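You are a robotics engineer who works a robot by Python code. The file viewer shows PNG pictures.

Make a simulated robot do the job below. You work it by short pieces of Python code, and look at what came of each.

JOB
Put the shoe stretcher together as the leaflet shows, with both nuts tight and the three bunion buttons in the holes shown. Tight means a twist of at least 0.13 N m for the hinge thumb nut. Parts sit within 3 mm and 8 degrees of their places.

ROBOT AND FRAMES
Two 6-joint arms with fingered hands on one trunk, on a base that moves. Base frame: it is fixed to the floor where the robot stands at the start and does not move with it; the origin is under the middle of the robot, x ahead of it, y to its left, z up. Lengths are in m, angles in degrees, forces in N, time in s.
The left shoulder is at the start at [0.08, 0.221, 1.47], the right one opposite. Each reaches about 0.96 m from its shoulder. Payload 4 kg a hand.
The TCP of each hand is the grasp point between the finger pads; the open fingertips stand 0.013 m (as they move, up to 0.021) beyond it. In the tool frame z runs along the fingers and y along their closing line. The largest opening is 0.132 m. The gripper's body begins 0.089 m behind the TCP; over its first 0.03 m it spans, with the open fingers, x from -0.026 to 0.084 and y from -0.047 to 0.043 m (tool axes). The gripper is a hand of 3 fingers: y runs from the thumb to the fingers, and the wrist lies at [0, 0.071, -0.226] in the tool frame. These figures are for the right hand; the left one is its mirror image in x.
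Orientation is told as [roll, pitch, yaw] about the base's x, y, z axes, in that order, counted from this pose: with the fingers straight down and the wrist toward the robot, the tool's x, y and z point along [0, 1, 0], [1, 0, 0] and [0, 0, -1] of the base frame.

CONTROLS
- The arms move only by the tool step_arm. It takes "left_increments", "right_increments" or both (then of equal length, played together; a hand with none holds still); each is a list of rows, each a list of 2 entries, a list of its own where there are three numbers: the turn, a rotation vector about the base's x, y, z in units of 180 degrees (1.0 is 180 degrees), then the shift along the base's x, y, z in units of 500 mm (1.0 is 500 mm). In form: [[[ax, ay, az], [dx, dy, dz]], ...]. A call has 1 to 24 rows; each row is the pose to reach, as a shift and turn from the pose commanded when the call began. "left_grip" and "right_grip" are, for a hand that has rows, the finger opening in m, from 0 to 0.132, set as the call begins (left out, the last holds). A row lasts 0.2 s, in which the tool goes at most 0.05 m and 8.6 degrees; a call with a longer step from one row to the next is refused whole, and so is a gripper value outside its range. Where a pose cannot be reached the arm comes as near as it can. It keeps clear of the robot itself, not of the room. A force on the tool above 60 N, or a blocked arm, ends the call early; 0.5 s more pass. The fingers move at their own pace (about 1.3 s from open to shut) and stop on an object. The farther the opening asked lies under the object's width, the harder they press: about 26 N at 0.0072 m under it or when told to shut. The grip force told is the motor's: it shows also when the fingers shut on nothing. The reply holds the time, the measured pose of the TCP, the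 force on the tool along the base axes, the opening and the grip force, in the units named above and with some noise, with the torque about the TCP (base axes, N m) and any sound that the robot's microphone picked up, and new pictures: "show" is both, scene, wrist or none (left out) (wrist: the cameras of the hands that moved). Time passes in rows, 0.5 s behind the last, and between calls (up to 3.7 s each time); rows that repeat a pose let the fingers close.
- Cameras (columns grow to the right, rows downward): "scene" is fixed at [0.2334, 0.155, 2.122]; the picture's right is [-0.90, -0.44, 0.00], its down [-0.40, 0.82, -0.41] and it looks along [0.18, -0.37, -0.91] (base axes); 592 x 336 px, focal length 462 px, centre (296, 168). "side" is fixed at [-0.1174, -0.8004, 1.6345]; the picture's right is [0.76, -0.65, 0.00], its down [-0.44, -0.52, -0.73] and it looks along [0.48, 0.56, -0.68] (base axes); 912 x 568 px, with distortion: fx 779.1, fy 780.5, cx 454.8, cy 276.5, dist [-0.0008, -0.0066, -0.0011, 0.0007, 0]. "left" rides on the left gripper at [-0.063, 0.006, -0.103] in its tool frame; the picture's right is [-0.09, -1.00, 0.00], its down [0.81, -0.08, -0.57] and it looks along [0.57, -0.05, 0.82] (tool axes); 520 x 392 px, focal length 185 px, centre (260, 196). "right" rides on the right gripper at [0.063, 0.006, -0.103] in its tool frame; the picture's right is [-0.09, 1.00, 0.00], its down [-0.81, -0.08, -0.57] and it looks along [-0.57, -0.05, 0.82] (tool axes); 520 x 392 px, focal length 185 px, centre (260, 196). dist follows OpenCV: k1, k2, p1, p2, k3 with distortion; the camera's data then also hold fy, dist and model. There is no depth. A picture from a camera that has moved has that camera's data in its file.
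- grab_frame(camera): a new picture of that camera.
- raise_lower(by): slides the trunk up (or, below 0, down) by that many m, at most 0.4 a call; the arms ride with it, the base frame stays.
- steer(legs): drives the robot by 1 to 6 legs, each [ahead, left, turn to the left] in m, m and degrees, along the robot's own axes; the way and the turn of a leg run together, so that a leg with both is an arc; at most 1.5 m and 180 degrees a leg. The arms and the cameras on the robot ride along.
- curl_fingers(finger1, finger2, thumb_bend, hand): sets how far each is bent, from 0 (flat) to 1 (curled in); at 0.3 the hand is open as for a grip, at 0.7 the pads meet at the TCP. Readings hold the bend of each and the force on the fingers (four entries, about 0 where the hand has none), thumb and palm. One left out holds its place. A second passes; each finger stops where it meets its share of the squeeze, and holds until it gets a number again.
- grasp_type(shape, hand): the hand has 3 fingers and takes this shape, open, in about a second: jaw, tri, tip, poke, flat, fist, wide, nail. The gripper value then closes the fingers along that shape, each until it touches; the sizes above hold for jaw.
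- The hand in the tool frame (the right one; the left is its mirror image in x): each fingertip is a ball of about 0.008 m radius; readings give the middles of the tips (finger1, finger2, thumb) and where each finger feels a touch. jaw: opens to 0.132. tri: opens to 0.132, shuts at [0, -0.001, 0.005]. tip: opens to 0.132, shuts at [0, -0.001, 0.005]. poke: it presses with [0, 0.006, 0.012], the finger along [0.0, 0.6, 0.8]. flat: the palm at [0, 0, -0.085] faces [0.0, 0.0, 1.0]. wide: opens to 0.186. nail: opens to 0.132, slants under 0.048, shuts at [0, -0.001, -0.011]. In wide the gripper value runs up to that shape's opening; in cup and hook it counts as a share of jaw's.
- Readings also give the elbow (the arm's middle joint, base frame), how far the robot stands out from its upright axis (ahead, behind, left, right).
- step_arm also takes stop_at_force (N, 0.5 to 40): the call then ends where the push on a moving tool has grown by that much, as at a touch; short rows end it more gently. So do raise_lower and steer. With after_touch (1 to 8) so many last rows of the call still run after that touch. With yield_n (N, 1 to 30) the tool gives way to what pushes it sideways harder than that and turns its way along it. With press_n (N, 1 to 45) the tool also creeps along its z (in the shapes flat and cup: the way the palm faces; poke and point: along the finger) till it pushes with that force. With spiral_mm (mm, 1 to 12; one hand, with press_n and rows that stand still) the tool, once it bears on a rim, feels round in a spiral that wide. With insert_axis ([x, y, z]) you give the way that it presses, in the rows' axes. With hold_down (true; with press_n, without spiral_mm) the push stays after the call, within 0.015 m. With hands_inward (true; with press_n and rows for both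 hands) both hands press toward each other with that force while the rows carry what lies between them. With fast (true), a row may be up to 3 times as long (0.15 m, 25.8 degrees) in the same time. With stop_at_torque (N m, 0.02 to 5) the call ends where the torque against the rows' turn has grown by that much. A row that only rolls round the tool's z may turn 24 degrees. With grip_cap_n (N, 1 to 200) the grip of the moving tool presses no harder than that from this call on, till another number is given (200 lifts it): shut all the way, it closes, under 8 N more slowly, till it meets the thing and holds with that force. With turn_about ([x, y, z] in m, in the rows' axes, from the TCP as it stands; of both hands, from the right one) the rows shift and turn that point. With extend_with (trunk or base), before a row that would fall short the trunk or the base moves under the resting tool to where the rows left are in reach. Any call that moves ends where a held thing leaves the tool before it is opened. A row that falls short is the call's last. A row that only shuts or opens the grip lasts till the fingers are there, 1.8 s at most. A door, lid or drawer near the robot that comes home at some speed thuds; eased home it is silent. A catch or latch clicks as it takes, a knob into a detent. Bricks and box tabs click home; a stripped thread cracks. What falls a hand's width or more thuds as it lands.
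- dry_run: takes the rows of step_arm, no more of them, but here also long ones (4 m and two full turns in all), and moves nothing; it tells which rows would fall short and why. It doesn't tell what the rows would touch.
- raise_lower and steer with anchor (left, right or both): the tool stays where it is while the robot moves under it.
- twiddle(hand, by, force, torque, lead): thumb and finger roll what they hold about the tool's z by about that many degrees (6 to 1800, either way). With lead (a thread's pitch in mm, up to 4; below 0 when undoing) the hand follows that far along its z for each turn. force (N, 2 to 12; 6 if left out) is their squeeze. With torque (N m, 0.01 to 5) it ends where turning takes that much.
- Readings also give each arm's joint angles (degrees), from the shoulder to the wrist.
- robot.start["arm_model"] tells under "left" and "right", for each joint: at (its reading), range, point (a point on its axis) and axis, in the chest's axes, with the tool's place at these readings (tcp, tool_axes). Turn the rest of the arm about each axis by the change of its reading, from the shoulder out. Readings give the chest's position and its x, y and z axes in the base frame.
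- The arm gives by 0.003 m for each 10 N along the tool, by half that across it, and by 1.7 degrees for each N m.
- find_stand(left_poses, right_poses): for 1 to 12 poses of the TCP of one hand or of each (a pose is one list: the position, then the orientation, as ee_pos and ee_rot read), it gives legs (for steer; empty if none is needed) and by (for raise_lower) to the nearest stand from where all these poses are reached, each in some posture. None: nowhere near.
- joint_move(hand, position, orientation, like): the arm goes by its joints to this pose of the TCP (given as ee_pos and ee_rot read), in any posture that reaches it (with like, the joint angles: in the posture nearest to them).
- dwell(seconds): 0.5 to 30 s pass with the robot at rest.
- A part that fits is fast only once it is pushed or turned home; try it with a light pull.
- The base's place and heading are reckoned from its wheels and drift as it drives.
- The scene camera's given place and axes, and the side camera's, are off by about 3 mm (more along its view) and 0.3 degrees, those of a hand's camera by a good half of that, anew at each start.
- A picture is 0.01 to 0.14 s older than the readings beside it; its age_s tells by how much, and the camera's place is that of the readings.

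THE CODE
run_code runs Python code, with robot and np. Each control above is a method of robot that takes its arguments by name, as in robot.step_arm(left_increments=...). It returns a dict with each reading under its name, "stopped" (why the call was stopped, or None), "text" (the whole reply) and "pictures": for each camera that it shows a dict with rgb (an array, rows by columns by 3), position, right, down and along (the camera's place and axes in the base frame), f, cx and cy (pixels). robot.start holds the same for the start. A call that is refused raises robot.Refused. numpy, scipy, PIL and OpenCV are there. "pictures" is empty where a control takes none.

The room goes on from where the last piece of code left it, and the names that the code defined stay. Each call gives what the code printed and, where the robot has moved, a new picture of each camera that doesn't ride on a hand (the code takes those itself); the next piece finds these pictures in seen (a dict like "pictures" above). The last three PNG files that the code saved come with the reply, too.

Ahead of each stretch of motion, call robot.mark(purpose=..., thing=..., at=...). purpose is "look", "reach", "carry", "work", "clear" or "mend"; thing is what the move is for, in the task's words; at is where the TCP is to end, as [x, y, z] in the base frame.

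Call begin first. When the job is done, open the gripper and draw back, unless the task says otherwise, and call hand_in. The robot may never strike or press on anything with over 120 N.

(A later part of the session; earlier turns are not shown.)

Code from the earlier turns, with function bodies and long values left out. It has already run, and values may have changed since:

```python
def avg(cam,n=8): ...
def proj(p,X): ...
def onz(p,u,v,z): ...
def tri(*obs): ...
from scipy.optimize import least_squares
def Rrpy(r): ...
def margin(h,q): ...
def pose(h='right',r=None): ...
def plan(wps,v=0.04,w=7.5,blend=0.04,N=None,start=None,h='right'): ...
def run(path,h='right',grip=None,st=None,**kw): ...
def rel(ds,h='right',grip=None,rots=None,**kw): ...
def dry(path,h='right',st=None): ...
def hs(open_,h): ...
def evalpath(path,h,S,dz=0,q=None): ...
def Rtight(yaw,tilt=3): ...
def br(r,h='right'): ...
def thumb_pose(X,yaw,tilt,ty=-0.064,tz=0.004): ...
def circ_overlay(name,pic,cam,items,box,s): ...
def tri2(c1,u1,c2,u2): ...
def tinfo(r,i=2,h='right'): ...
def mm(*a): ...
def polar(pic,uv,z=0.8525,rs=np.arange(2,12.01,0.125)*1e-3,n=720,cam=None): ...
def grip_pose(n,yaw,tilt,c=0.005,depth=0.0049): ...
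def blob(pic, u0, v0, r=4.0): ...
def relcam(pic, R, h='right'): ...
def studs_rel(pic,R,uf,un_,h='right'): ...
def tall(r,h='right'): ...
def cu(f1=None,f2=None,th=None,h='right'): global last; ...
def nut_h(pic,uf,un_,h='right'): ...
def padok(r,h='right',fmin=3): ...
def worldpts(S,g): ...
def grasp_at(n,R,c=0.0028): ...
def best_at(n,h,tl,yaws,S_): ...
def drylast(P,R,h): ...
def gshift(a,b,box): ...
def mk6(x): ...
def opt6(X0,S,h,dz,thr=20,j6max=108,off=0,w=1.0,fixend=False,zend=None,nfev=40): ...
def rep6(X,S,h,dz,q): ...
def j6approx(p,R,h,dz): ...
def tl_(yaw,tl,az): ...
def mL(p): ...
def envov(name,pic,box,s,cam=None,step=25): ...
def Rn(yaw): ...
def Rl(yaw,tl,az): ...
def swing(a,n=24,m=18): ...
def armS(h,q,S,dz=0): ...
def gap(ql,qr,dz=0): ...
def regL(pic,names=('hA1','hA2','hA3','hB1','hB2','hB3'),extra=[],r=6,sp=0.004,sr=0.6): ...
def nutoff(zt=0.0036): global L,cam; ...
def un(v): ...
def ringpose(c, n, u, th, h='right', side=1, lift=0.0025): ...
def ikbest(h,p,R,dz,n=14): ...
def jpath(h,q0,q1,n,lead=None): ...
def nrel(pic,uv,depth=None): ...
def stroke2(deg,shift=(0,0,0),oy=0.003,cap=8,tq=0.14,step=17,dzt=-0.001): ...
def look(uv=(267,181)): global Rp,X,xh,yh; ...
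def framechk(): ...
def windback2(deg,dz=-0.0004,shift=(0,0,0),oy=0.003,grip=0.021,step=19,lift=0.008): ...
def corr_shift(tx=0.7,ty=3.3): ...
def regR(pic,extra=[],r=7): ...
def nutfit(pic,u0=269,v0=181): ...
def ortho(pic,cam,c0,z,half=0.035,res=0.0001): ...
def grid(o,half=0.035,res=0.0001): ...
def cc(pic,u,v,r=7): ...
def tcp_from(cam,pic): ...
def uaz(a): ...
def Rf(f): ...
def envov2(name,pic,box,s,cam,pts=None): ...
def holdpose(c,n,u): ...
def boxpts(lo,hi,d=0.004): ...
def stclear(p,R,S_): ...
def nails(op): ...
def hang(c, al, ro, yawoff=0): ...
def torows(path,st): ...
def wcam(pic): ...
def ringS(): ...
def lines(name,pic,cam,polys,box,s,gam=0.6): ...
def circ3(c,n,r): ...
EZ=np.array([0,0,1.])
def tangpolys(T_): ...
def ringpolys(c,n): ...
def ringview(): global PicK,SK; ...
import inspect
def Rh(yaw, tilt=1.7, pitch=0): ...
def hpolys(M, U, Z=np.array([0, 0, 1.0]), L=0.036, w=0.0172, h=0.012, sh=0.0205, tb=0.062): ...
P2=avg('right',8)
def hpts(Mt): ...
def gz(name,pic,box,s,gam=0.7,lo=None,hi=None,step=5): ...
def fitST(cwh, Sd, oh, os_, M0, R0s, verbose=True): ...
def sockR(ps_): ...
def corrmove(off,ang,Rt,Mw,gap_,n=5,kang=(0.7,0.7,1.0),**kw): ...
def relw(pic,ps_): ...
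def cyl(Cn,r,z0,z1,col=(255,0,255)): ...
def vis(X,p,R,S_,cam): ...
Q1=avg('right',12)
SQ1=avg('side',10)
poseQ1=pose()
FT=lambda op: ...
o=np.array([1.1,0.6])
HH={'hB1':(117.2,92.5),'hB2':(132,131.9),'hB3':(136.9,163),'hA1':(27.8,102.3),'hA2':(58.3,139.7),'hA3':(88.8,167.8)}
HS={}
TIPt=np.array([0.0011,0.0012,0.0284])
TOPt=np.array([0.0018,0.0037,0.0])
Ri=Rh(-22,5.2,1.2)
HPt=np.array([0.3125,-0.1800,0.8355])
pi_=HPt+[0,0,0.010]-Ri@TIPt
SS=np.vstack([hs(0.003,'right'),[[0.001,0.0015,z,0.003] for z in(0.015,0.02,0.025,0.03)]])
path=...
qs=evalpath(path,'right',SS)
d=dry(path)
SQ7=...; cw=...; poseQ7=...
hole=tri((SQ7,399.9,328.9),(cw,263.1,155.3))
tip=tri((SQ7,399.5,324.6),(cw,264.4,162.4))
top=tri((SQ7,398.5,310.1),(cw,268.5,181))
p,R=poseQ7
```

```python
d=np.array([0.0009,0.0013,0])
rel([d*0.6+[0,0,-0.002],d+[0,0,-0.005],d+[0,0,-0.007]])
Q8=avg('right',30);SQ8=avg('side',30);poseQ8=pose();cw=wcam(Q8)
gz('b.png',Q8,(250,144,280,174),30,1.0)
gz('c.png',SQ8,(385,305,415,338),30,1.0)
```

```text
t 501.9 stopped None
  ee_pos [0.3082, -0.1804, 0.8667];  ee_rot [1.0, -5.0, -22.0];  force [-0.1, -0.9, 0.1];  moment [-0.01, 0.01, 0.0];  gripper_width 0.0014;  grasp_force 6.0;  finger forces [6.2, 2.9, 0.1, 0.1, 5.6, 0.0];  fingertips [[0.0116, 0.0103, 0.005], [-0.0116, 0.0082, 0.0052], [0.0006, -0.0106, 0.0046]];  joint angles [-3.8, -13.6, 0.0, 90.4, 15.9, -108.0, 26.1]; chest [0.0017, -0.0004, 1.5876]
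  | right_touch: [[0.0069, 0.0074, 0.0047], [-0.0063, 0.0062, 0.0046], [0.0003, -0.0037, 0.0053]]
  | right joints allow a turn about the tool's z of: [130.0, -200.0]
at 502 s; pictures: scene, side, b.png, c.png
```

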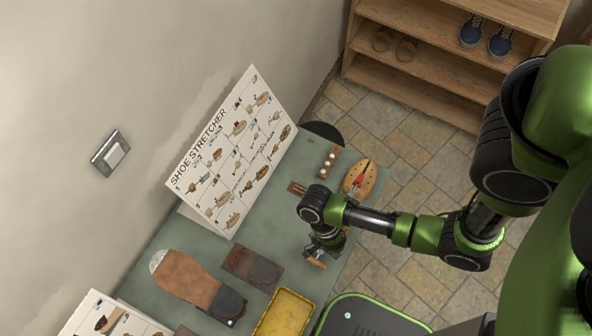

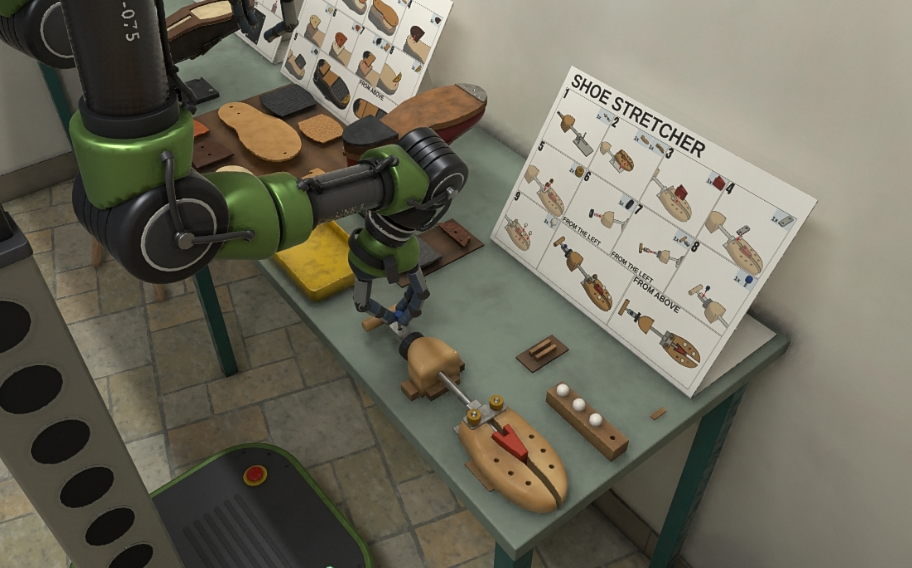

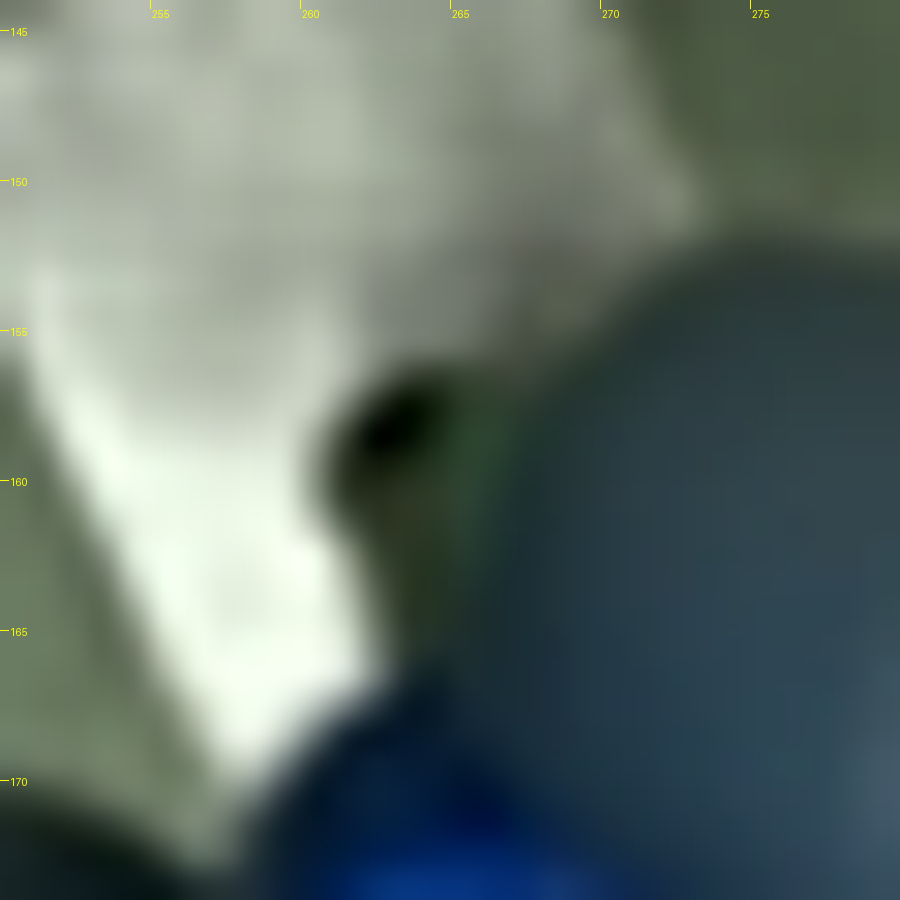

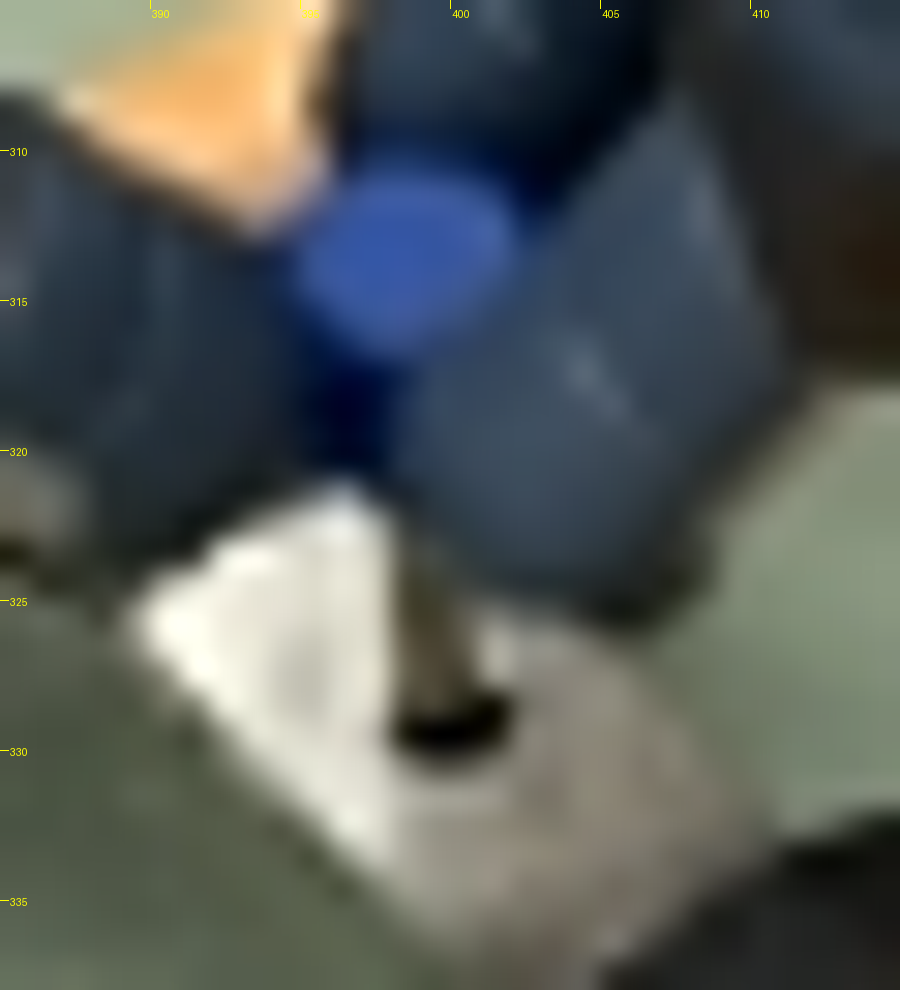

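```python
hole=tri((SQ8,399.9,328.9),(cw,264.5,159.8));tip=tri((SQ8,399.4,327.7),(cw,264.4,162.4))
d=(hole[0]-tip[0]);print(d*1e3);d[2]=0
assert np.linalg.norm(d)<0.0015
zs=[1,2,3.2,4.5,6,7.5,9,11,13,15,17,19,20.5,22,23.5,25]
p0=pose()[0]
rel([d*min(1,(i+1)/2)+[0,0,-z*1e-3] for i,z in enumerate(zs)],stop_at_force=2.5)
print('down',(p0-pose()[0])*1e3)
Q9=avg('right',16);SQ9=avg('side',16);poseQ9=pose();cw=wcam(Q9)
gz('a.png',Q9,(225,135,305,215),12,0.7)
gz('c.png',SQ9,(378,305,422,349),22,0.8)
```

```text
[ 0.8  0.4 -3.3]
t 505.6 stopped stopped in row 16 (right hand): the force on the tool changed by as much as was asked; the commanded pose now lies on the row's line, as far along as the tool got
  ee_pos [0.3108, -0.1794, 0.8456];  ee_rot [0.9, -5.1, -21.9];  force [-0.9, 0.2, 1.5];  moment [0.0, 0.0, 0.0];  gripper_width 0.0028;  grasp_force 7.2;  finger forces [7.1, 4.0, 0.1, 0.1, 6.9, 0.0];  fingertips [[0.0116, 0.0103, 0.005], [-0.0116, 0.0082, 0.0052], [0.0006, -0.0106, 0.0046]];  joint angles [-4.0, -12.1, 0.0, 85.3, 15.7, -104.4, 25.2]; chest [0.0018, -0.0003, 1.5876]
  | right_touch: [[0.0068, 0.0065, 0.0041], [-0.008, 0.0062, 0.0059], [-0.0005, -0.0031, 0.0049]]
  | right joints allow a turn about the tool's z of: [130.0, -200.0]
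  | stopped in row 16 (right hand): the force on the tool changed by as much as was asked; the commanded pose now lies on the row's line, as far along as the tool got
down [-2.6 -1.  21.1]
at 506 s; pictures: scene, side, a.png, c.png
```

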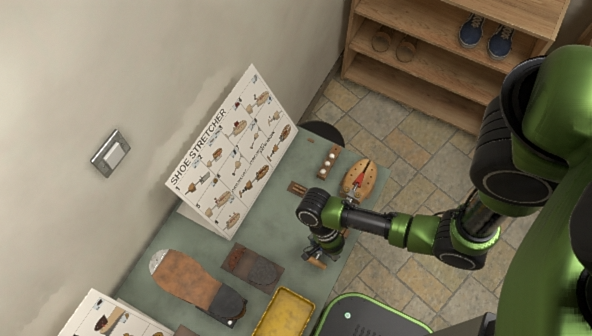

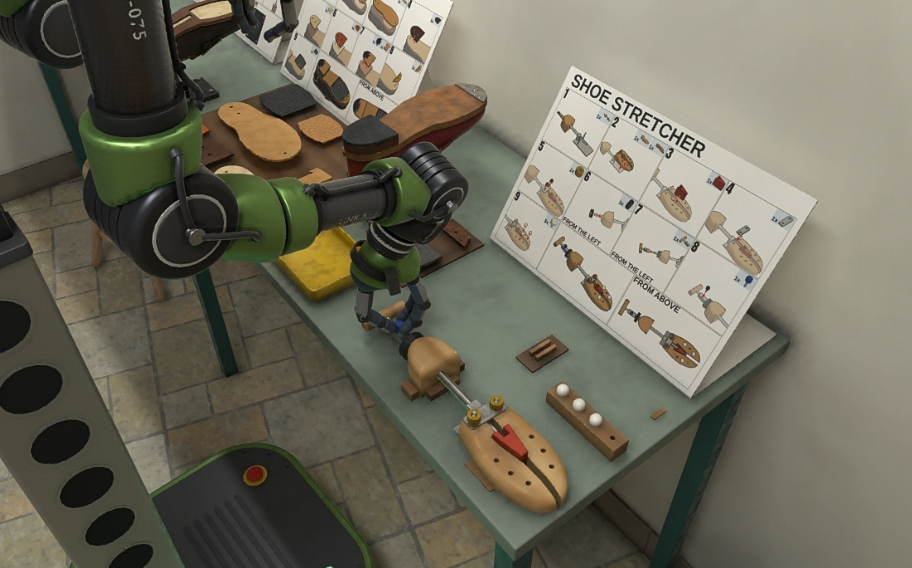

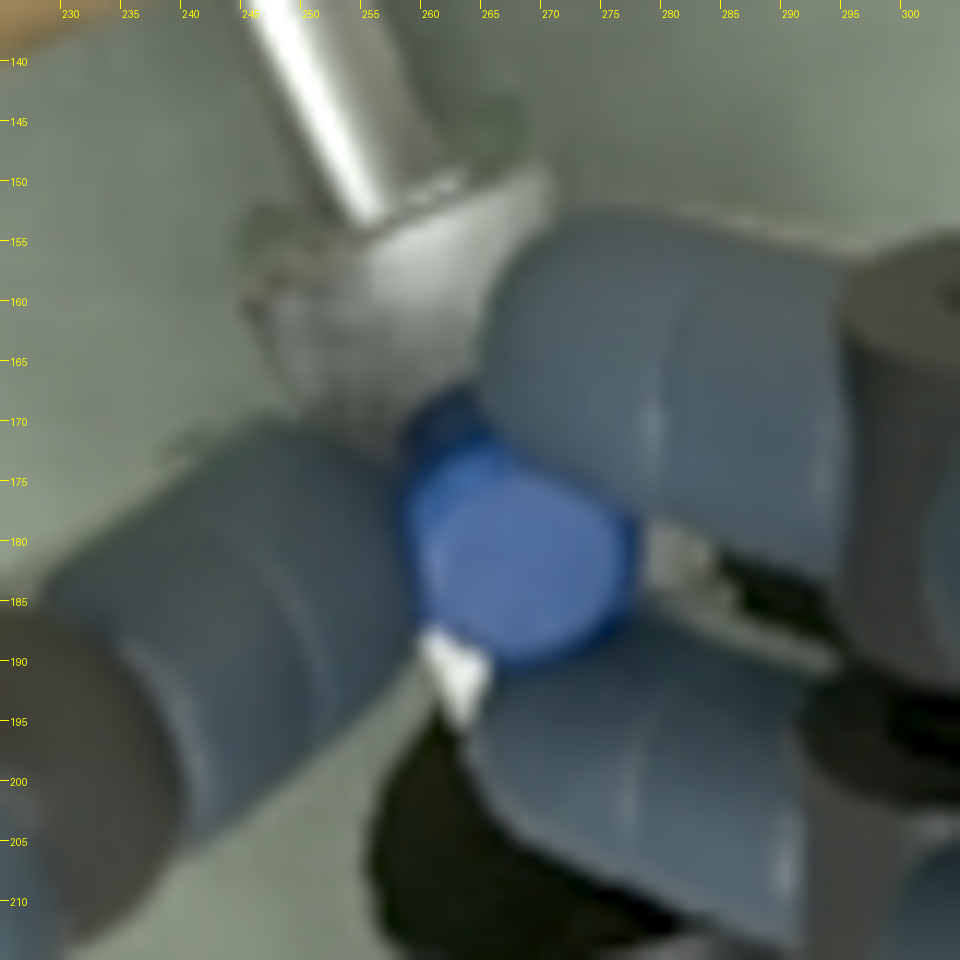

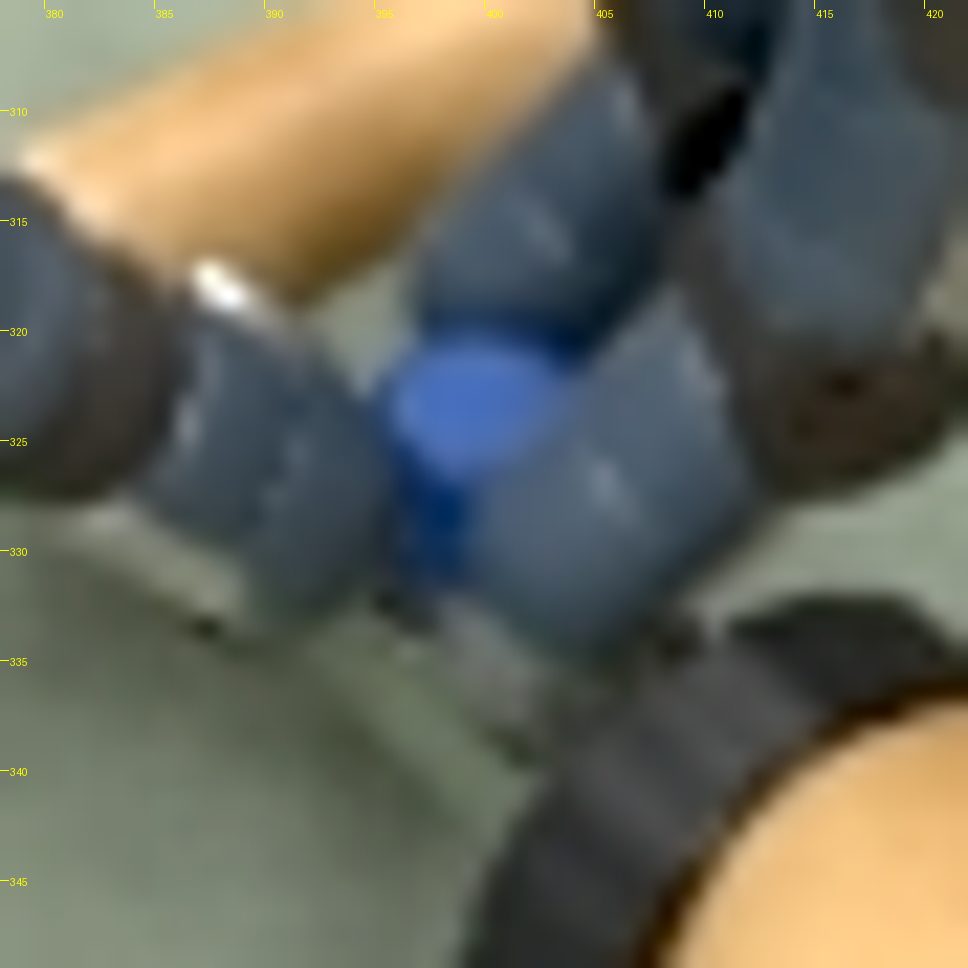

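```python
p,R=pose()
robot.mark(purpose='clear',thing='blue pin',at=(p+[0.002,0,0.026]).round(4).tolist())
path=[(p+[0,0,0.0001],R),(p+[0,0.0002,0.0003],R),(p+[0,0.0004,0.003],R),(p+[0,0.0006,0.010],R),(p+[0.001,0.001,0.019],R),(p+[0.002,0.001,0.026],R)]
run(path,grip=0.012)
Q10=avg('right',20);SQ10=avg('side',20);poseQ10=pose();cw=wcam(Q10)
gz('a.png',Q10,(215,110,305,215),10,0.7)
gz('c.png',SQ10,(370,300,430,360),16,0.8)
gz('b.png',P2,(25,0,115,72),12,1.3)
```

```text
t 507.9 stopped None
  ee_pos [0.3122, -0.1783, 0.8712];  ee_rot [1.0, -5.1, -21.9];  force [0.2, -0.9, -0.1];  moment [-0.01, 0.04, 0.02];  gripper_width 0.0117;  grasp_force 0.1;  finger forces [0.0, 0.1, 0.0, 0.0, 0.0, 0.0];  fingertips [[0.0127, 0.014, 0.005], [-0.0124, 0.0125, 0.0054], [-0.0001, -0.0159, 0.0048]];  joint angles [-4.1, -13.3, 0.0, 91.0, 16.1, -108.6, 26.5]; chest [0.0016, -0.0003, 1.5876]
  | right joints allow a turn about the tool's z of: [130.0, -200.0]
at 508 s; pictures: scene, side, a.png, c.png, b.png
```

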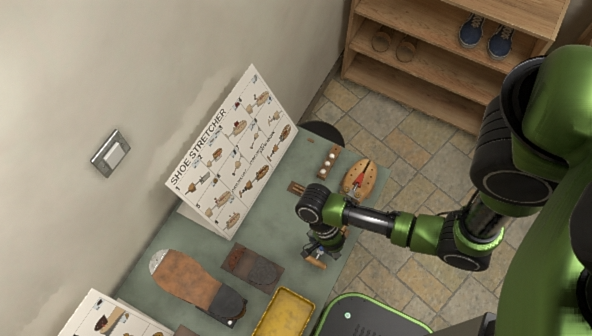

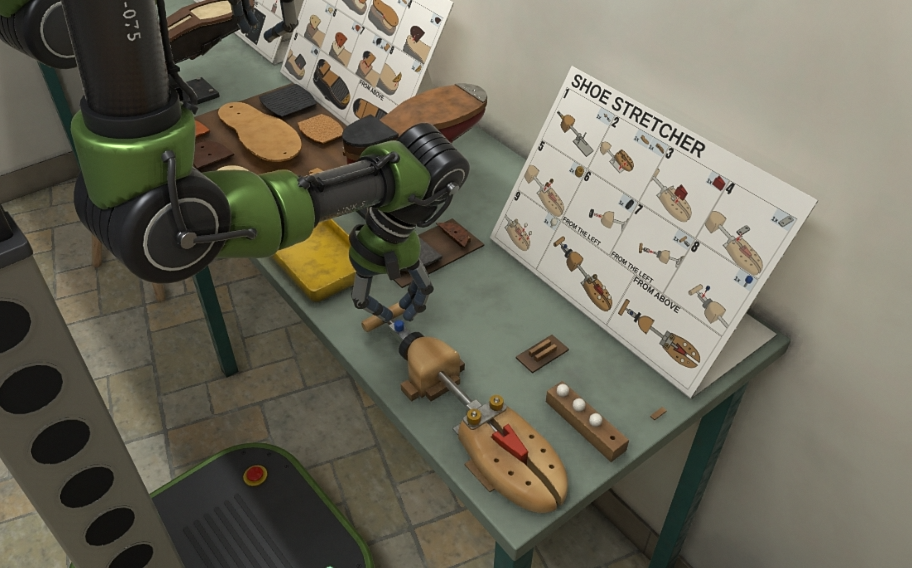

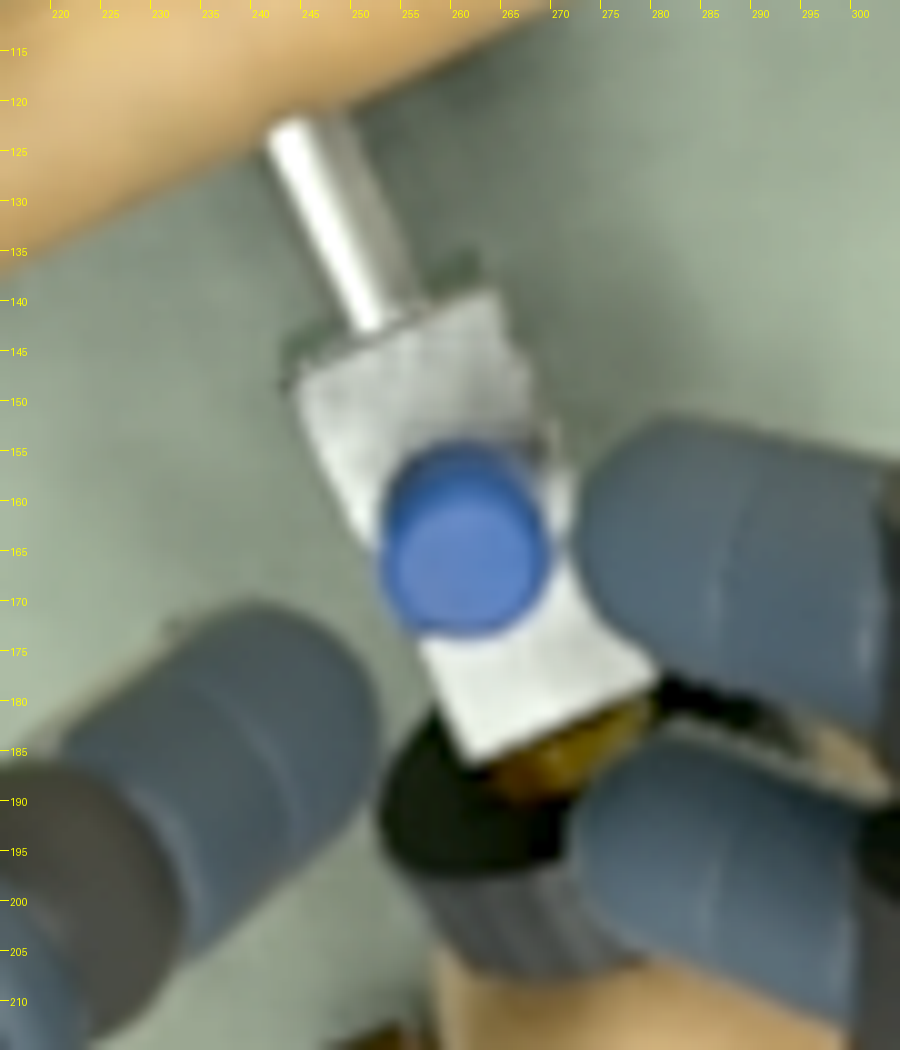

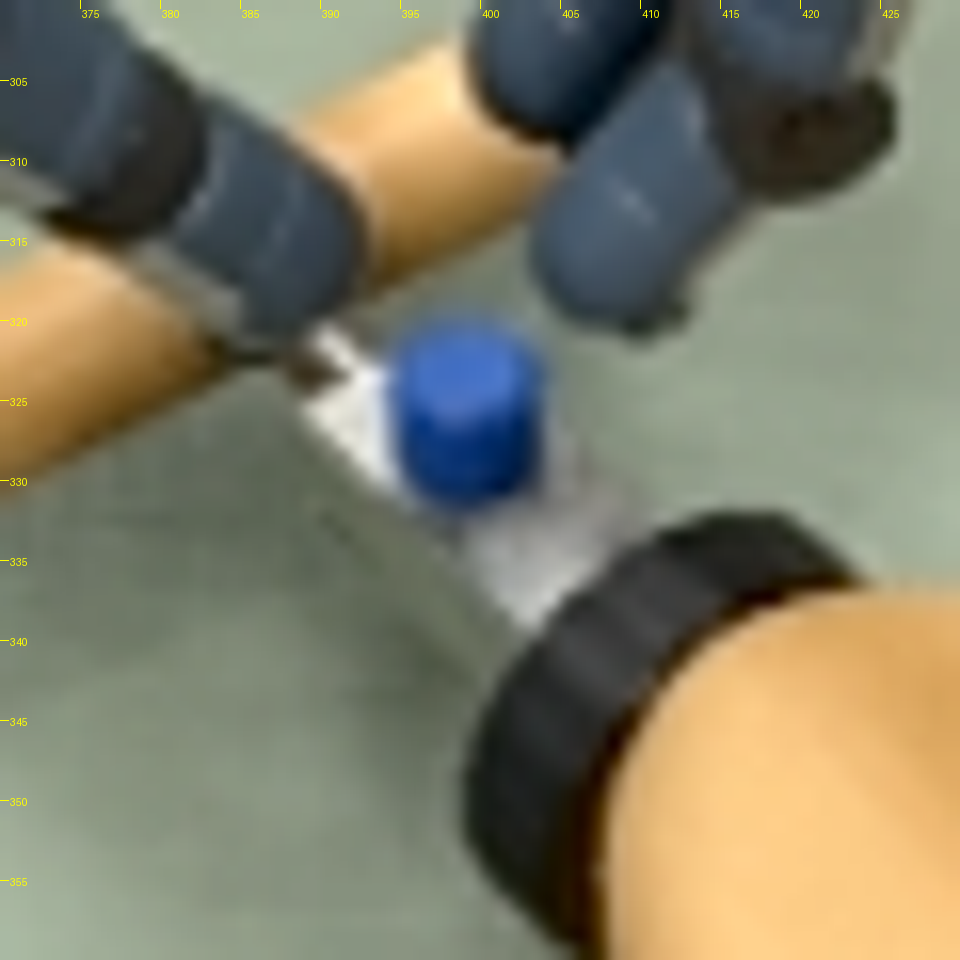

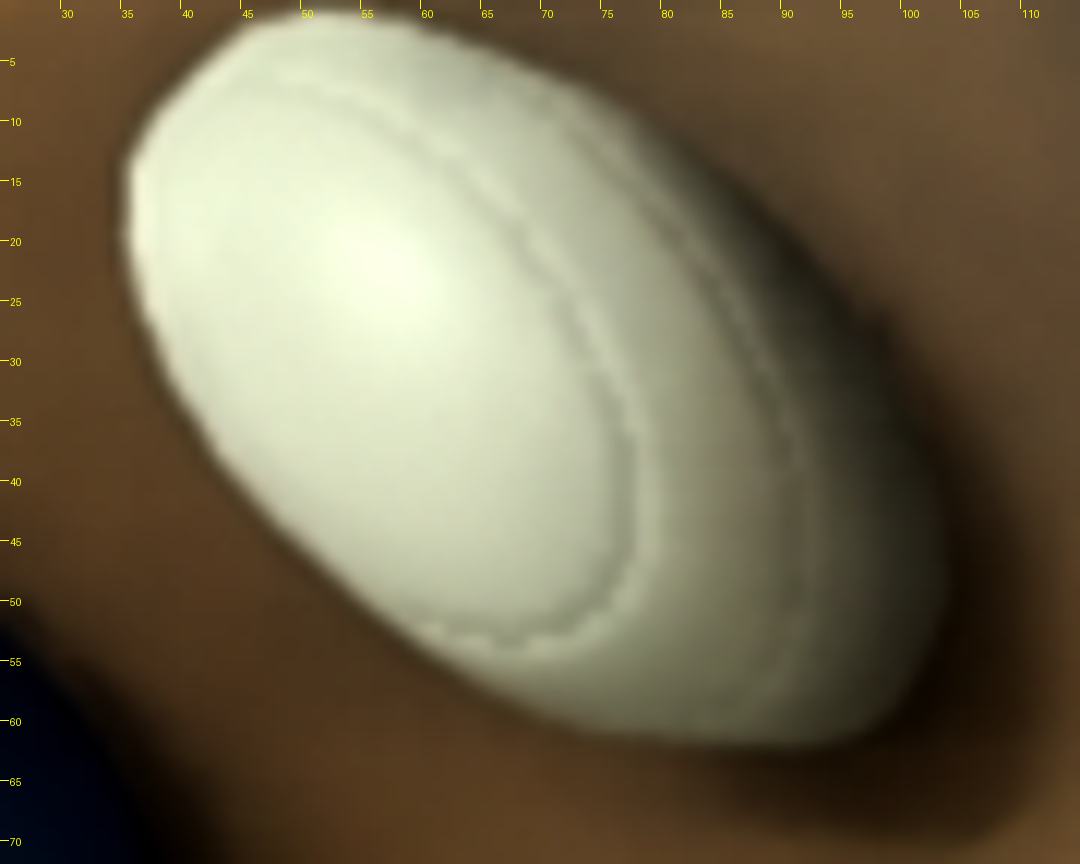

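```python
print('pin top',tri((SQ10,399.1,323.4),(cw,261.5,166.3)),'hole was',hole)
pose2=(np.array([0.4983,-0.4208,0.816]),Rrpy([1.8,-1.4,76.0]));cw2=relw(P2,pose2)
rings=[[(90,18),(97,28),(102,38),(104,47),(102.5,55),(97,60.5)],[(71,10),(78,16),(85,25),(89.5,34),(91.5,42),(91,52),(87.5,58.5)],[(45,7.3),(52,8),(60,12.8),(68,20.5),(74,30),(77,40),(76,48.5),(72,52.5),(67,53.3),(60,52)]]
def f(x):
    zs=[0.8245,0.8245+x[5],0.8245+x[6]];o_=[]
    for k in range(3):
        for u,v in rings[k]: o_.append(np.linalg.norm(onz(cw2,u,v,zs[k])[:2]-x[:2])-x[2+k])
    return np.r_[np.array(o_)/1e-4,(x[2]-0.0081)/0.0003,(x[3]-0.0081)/0.0005]
s=least_squares(f,[0.409,-0.463,0.008,0.008,0.006,0.004,0.009],x_scale=1e-3);print((s.x*1e3).round(1),s.fun.round(1))
x=s.x;pol=[(circ3(np.array([x[0],x[1],0.8245+z]),EZ,r),(255,0,255)) for r,z in((x[2],0),(x[3],x[5]),(x[4],x[6]),(0.003,x[6]+0.002))]
lines('b.png',P2,cw2,pol,(25,0,115,72),12,gam=0.9)
```

```text
pin top (array([ 0.3133, -0.1784,  0.8457]), [0.0005, 0.0005]) hole was (array([ 0.3132, -0.1794,  0.8355]), [0.0004, 0.0004])
[ 407.8 -464.8    8.     7.9    6.     6.2   10.2] [ 1.6 -1.5 -0.3  1.   0.3 -1.1 -0.9 -0.1  0.1  0.2 -0.3 -0.3  1.3 -0.2  0.9 -0.1 -0.2 -0.3 -0.1  0.5  0.2 -0.7 -0.1 -0.2 -0.4]
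at 508 s; pictures: b.png
```

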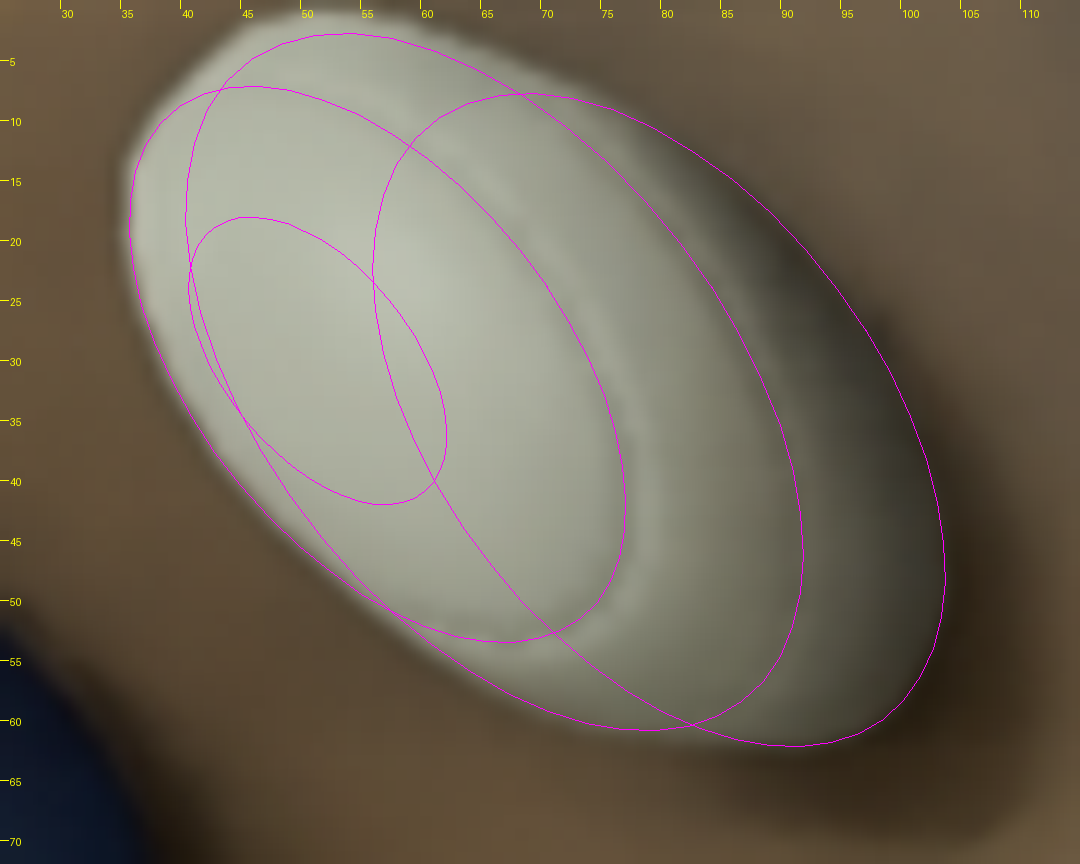

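```python
cwq=relw(Q1,poseQ1)
gz('a.png',Q1,(0,0,180,200),5,0.8,step=10)
gz('b.png',SQ10,(455,390,575,520),8,0.8,step=10)
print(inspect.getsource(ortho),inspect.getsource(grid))
```

```text
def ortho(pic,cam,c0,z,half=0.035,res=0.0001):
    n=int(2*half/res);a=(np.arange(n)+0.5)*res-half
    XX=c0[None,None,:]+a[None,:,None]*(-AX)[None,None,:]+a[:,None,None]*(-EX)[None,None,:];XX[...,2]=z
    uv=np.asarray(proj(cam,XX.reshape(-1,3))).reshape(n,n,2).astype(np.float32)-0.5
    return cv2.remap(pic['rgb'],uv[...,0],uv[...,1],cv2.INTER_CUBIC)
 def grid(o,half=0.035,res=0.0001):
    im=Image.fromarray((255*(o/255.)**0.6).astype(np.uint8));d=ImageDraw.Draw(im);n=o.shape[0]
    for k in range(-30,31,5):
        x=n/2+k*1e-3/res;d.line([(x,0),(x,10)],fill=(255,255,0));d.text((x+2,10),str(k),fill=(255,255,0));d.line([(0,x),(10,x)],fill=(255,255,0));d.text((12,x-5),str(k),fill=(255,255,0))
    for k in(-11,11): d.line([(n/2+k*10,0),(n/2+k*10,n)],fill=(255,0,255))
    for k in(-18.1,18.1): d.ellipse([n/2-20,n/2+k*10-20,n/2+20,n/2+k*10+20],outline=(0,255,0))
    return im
at 508 s; pictures: a.png, b.png
```

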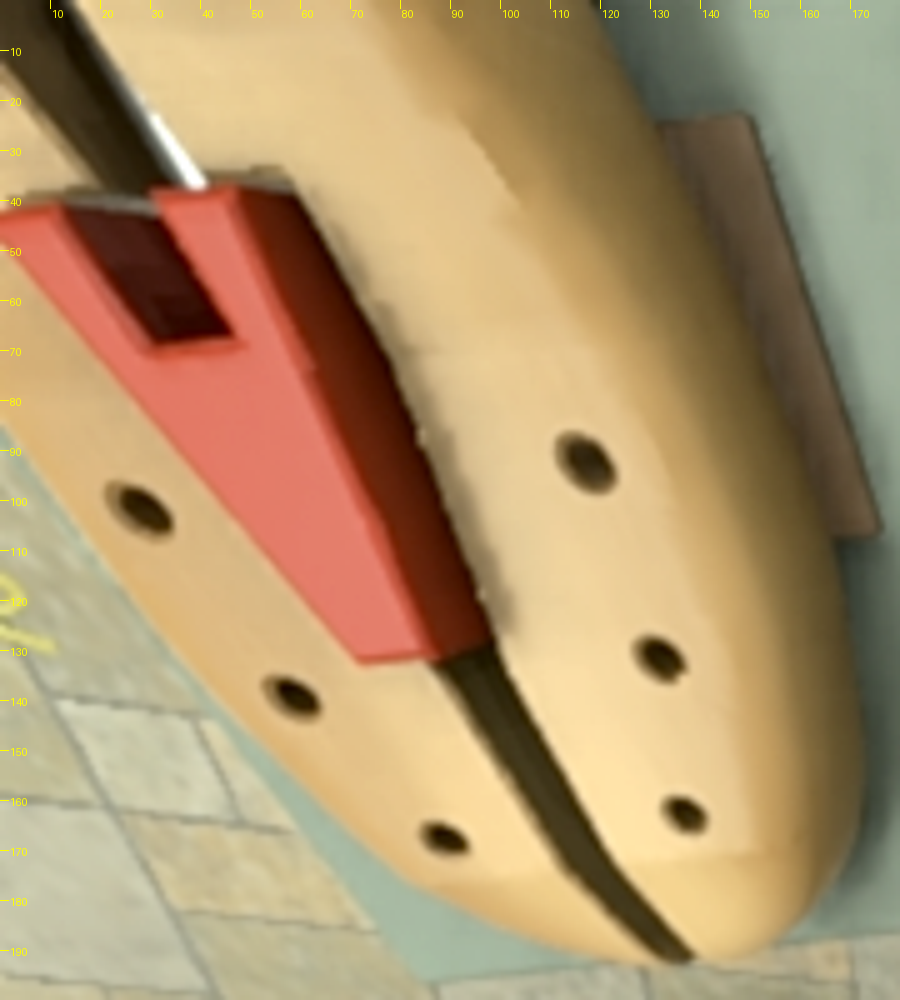

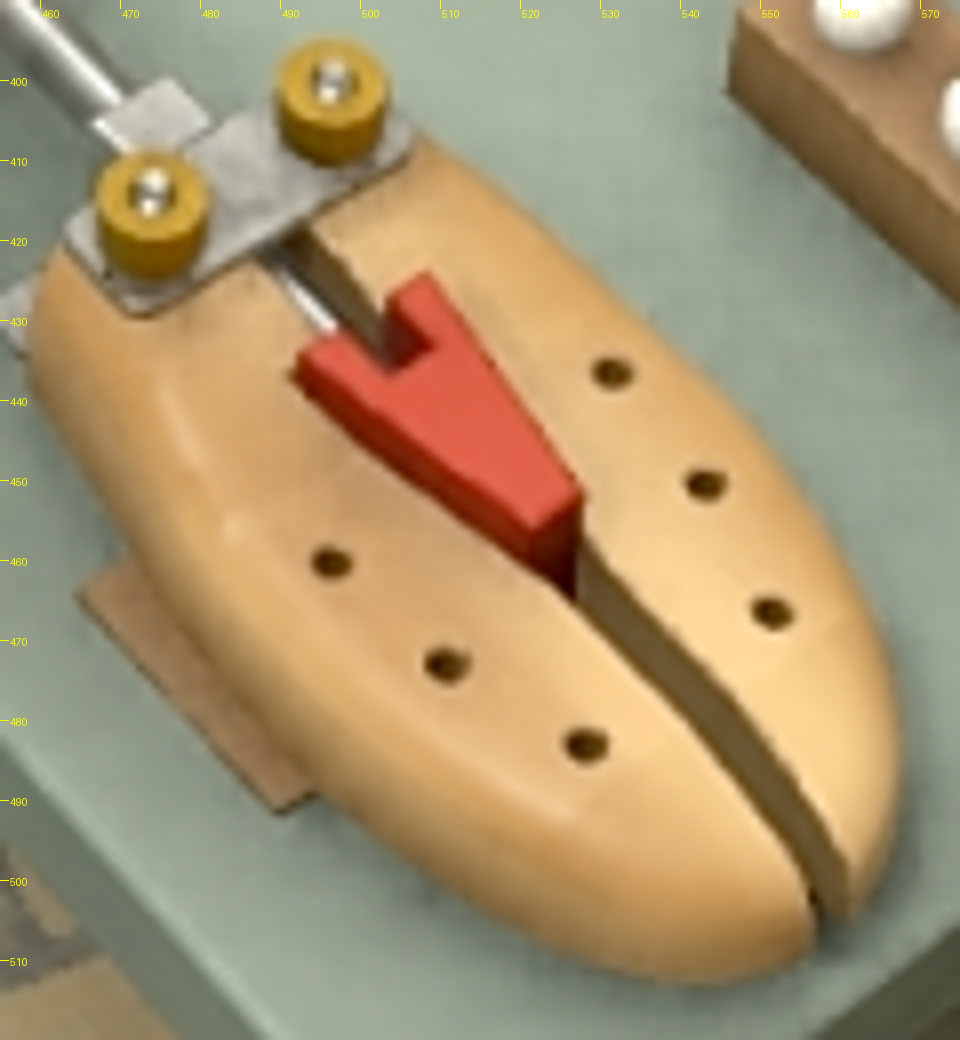

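```python
for a,b in(((508.7,423.7),(47,37)),((528,451.7),(86,131.5)),((521.3,456.2),(71.5,132.8))): print(tri((SQ10,*(o+a)),(cwq,*b)))
HB={n:tri((SQ1,*(o+HS[n])),(cwq,*HH[n]))[0] for n in HH}
WZ=0.8425
WC=np.array([onz(SQ10,*(o+a),WZ) for a in((508.7,423.7),(528,451.7),(521.3,456.2),(491.6,435))]);print(WC.round(4))
from scipy.spatial import cKDTree
wp=[]
for a in np.linspace(0,1,60):
    for b in np.linspace(0,1,30):
        q_=(WC[0]*(1-a)+WC[1]*a)*(1-b)+(WC[3]*(1-a)+WC[2]*a)*b
        wp.append(q_)
        if b in(0,1) or a in(0,1): wp+=[q_-[0,0,d] for d in np.arange(1,10)*1e-3]
tW=cKDTree(wp)
def wclear(p,R,S_): Xs=S_[:,:3]@R.T+p;return (tW.query(Xs)[0]-S_[:,3]).min()*1e3
def nl(op): return np.array([[x+dx,sg*(op/2+0.0065),0.014,0.0003] for x,sg in((0,-1),(0.012,1),(-0.012,1)) for dx in(-0.0045,0,0.0045)])
for n in('hB1','hB3','hA2'):
    print(n,HB[n])
    for yw in(-60,-45,-30,-15,0,15,30,45,60,75,90,105,120):
        R=Rtight(yw,1.5);p=HB[n]+[0,0,0.009]-R@[0,0.003,0.005]
        m,q=ikbest('right',p+[0,0,0.02],R,0,n=3)
        S5_=np.vstack([hs(0.005,'right'),nl(0.005)]);S12=np.vstack([hs(0.013,'right'),nl(0.013)])
        print('  ',yw,'m %.0f'%m,'wedge shut %.1f open %.1f'%(wclear(p,R,S5_),wclear(p,R,S12)),'vis %.0f'%vis(HB[n]+[0,0,0.003],p+[0,0,0.015],R,S5_,SQ10['position']))
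```

```text
(array([ 0.3132, -0.4024,  0.8433]), [0.0002, 0.0002])
(array([ 0.3023, -0.4473,  0.8437]), [0.0001, 0.0001])
(array([ 0.2922, -0.4466,  0.843 ]), [0.0003, 0.0003])
[[ 0.3136 -0.4018  0.8425]
 [ 0.303  -0.4467  0.8425]
 [ 0.2924 -0.446   0.8425]
 [ 0.2861 -0.4004  0.8425]]
hB1 [ 0.3268 -0.4298  0.8331]
   -60 m 3 wedge shut 0.7 open -1.3 vis -2
   -45 m 1 wedge shut -1.3 open -3.6 vis 1
   -30 m 1 wedge shut -2.3 open -5.4 vis 4
   -15 m 3 wedge shut -2.5 open -6.2 vis 4
   0 m 7 wedge shut -2.4 open -5.7 vis 1
   15 m 12 wedge shut -1.6 open -4.1 vis -2
   30 m 18 wedge shut 0.2 open -1.8 vis -5
   45 m 26 wedge shut 3.1 open 1.3 vis -6
   60 m 35 wedge shut 1.9 open 3.1 vis -3
   75 m 44 wedge shut -0.5 open -0.4 vis 0
   90 m 55 wedge shut -2.1 open -3.0 vis 4
   105 m 50 wedge shut -2.8 open -4.7 vis 5
   120 m 29 wedge shut -2.6 open -5.3 vis 2
hB3 [ 0.3147 -0.4761  0.8329]
   -60 m 3 wedge shut 7.1 open 3.6 vis -2
   -45 m 2 wedge shut 9.4 open 6.9 vis 2
   -30 m 3 wedge shut 13.0 open 11.3 vis 5
   -15 m 6 wedge shut 17.2 open 16.4 vis 4
   0 m 10 wedge shut 18.0 open 21.1 vis 1
   15 m 16 wedge shut 14.5 open 16.7 vis -3
   30 m 23 wedge shut 11.6 open 12.6 vis -6
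   45 m 31 wedge shut 9.7 open 9.1 vis -6
   60 m 40 wedge shut 8.1 open 6.5 vis -3
   75 m 50 wedge shut 8.5 open 5.4 vis 1
   90 m 58 wedge shut 10.6 open 7.2 vis 4
   105 m 40 wedge shut 13.5 open 10.6 vis 4
   120 m 16 wedge shut 13.3 open 10.5 vis 1
hA2 [ 0.2713 -0.451   0.8331]
   -60 m 1 wedge shut 0.9 open 2.2 vis -3
   -45 m 0 wedge shut -0.5 open -1.6 vis 0
   -30 m 2 wedge shut -0.1 open -2.9 vis 4
   -15 m 5 wedge shut 0.8 open -1.7 vis 4
   0 m 10 wedge shut 2.5 open -0.3 vis 1
   15 m 16 wedge shut 5.2 open 1.9 vis -2
   30 m 23 wedge shut 4.4 open 1.9 vis -5
   45 m 31 wedge shut 1.3 open -1.1 vis -9
   60 m 41 wedge shut -0.2 open -2.9 vis -4
   75 m 51 wedge shut -0.4 open -1.9 vis -0
   90 m 50 wedge shut 0.7 open 0.1 vis 3
   105 m 38 wedge shut 2.6 open 3.1 vis 5
   120 m 12 wedge shut 5.3 open 6.8 vis 2
at 508 s; pictures: none, as the robot has not moved
```

```python
B3=np.array([0.4074,-0.4633,0.8249]);B2=B3+[0.0014,0.030,0];B1=B3+[0.0028,0.060,0]
PROF=[(0.008,0),(0.008,0.0062),(0.0072,0.0085),(0.006,0.0102),(0.0035,0.0115),(0.0005,0.012)]
def bpolys(B,col=(255,0,255)): return [(circ3(B+[0,0,z],EZ,r),col) for r,z in(PROF[0],PROF[1],PROF[3])]
Rb=Rtight(50,1.5)
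pa=B1+[0,0,0.009+0.013]-Rb@[0,0.0022,0.005];print(pa)
SS=np.vstack([hs(0.0125,'right'),nl(0.0125)])
path=plan([(np.array([0.335,-0.176,0.873]),Rtight(-18,8)),(np.array([0.385,-0.215,0.875]),Rtight(0,9)),(np.array([0.408,-0.385,0.872]),Rtight(46,2.5)),(pa+[0,0,0.008],Rb),(pa,Rb)],v=0.035,w=7,blend=0.03)
qs=evalpath(path,'right',SS);print([np.round(stclear(p,R,SS)).tolist() for p,R in path]);d=dry(path);print(len(path),d)
```

```text
[ 0.4087 -0.4051  0.8518]
n 13 margin [7, 6, 5, 5, 5, 5, 7, 9, 12, 16, 21, 25, 27]
 clear [96, 97, 105, 120, 137, 155, 150, 146, 141, 137, 132, 127, 123] arm 175
[[18.0, 55.0], [23.0, 56.0], [17.0, 56.0], [20.0, 57.0], [25.0, 57.0], [29.0, 56.0], [36.0, 56.0], [54.0, 56.0], [74.0, 56.0], [88.0, 55.0], [106.0, 53.0], [117.0, 45.0], [117.0, 35.0]]
13 every row is in reach
at 508 s; pictures: scene, side
```

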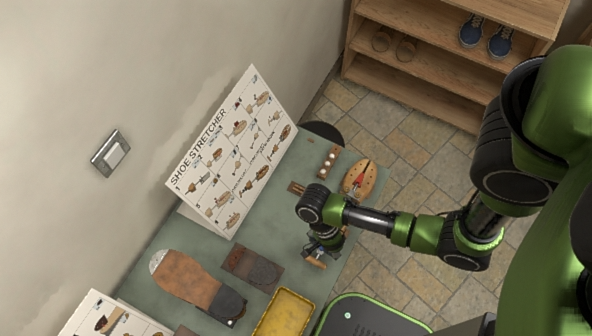

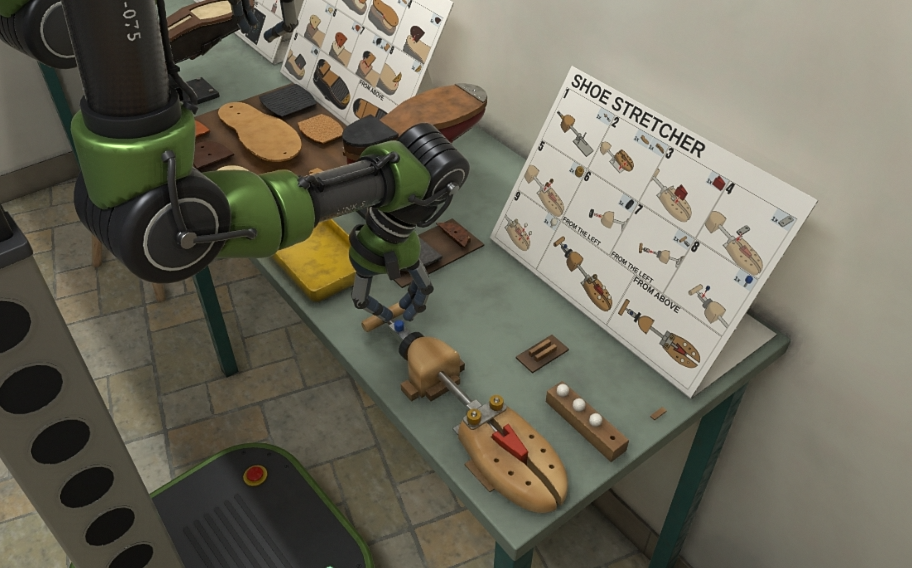

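```python
robot.mark(purpose='reach',thing='bunion button',at=(pa-[0,0,0.013]).round(4).tolist())
run(path)
def look(n=16,ns=12):
    global cw,Pk,Sk
    Pk=avg('right',n);Sk=avg('side',ns);cw=wcam(Pk);return Pk,Sk,pose(),cw
K1=look()
lines('a.png',Pk,cw,bpolys(B1)+bpolys(B2),(215,130,315,215),11,gam=0.8)
gz('b.png',Sk,(530,350,610,430),12,0.8)
```

```text
t 510.9 stopped None
  ee_pos [0.4083, -0.4054, 0.8525];  ee_rot [0.4, -1.5, 49.9];  force [0.6, -0.6, -0.1];  moment [0.05, 0.0, 0.02];  gripper_width 0.0118;  grasp_force 0.0;  finger forces [0.0, 0.0, 0.0, 0.1, 0.0, 0.1];  fingertips [[0.0127, 0.014, 0.005], [-0.0124, 0.0125, 0.0054], [-0.0001, -0.0159, 0.0048]];  joint angles [20.3, 6.1, 0.0, 66.6, -35.7, -88.4, -64.2]; chest [0.0018, -0.001, 1.5877]
  | right joints allow a turn about the tool's z of: [250.0, -90.0]
at 511 s; pictures: scene, side, a.png, b.png
```

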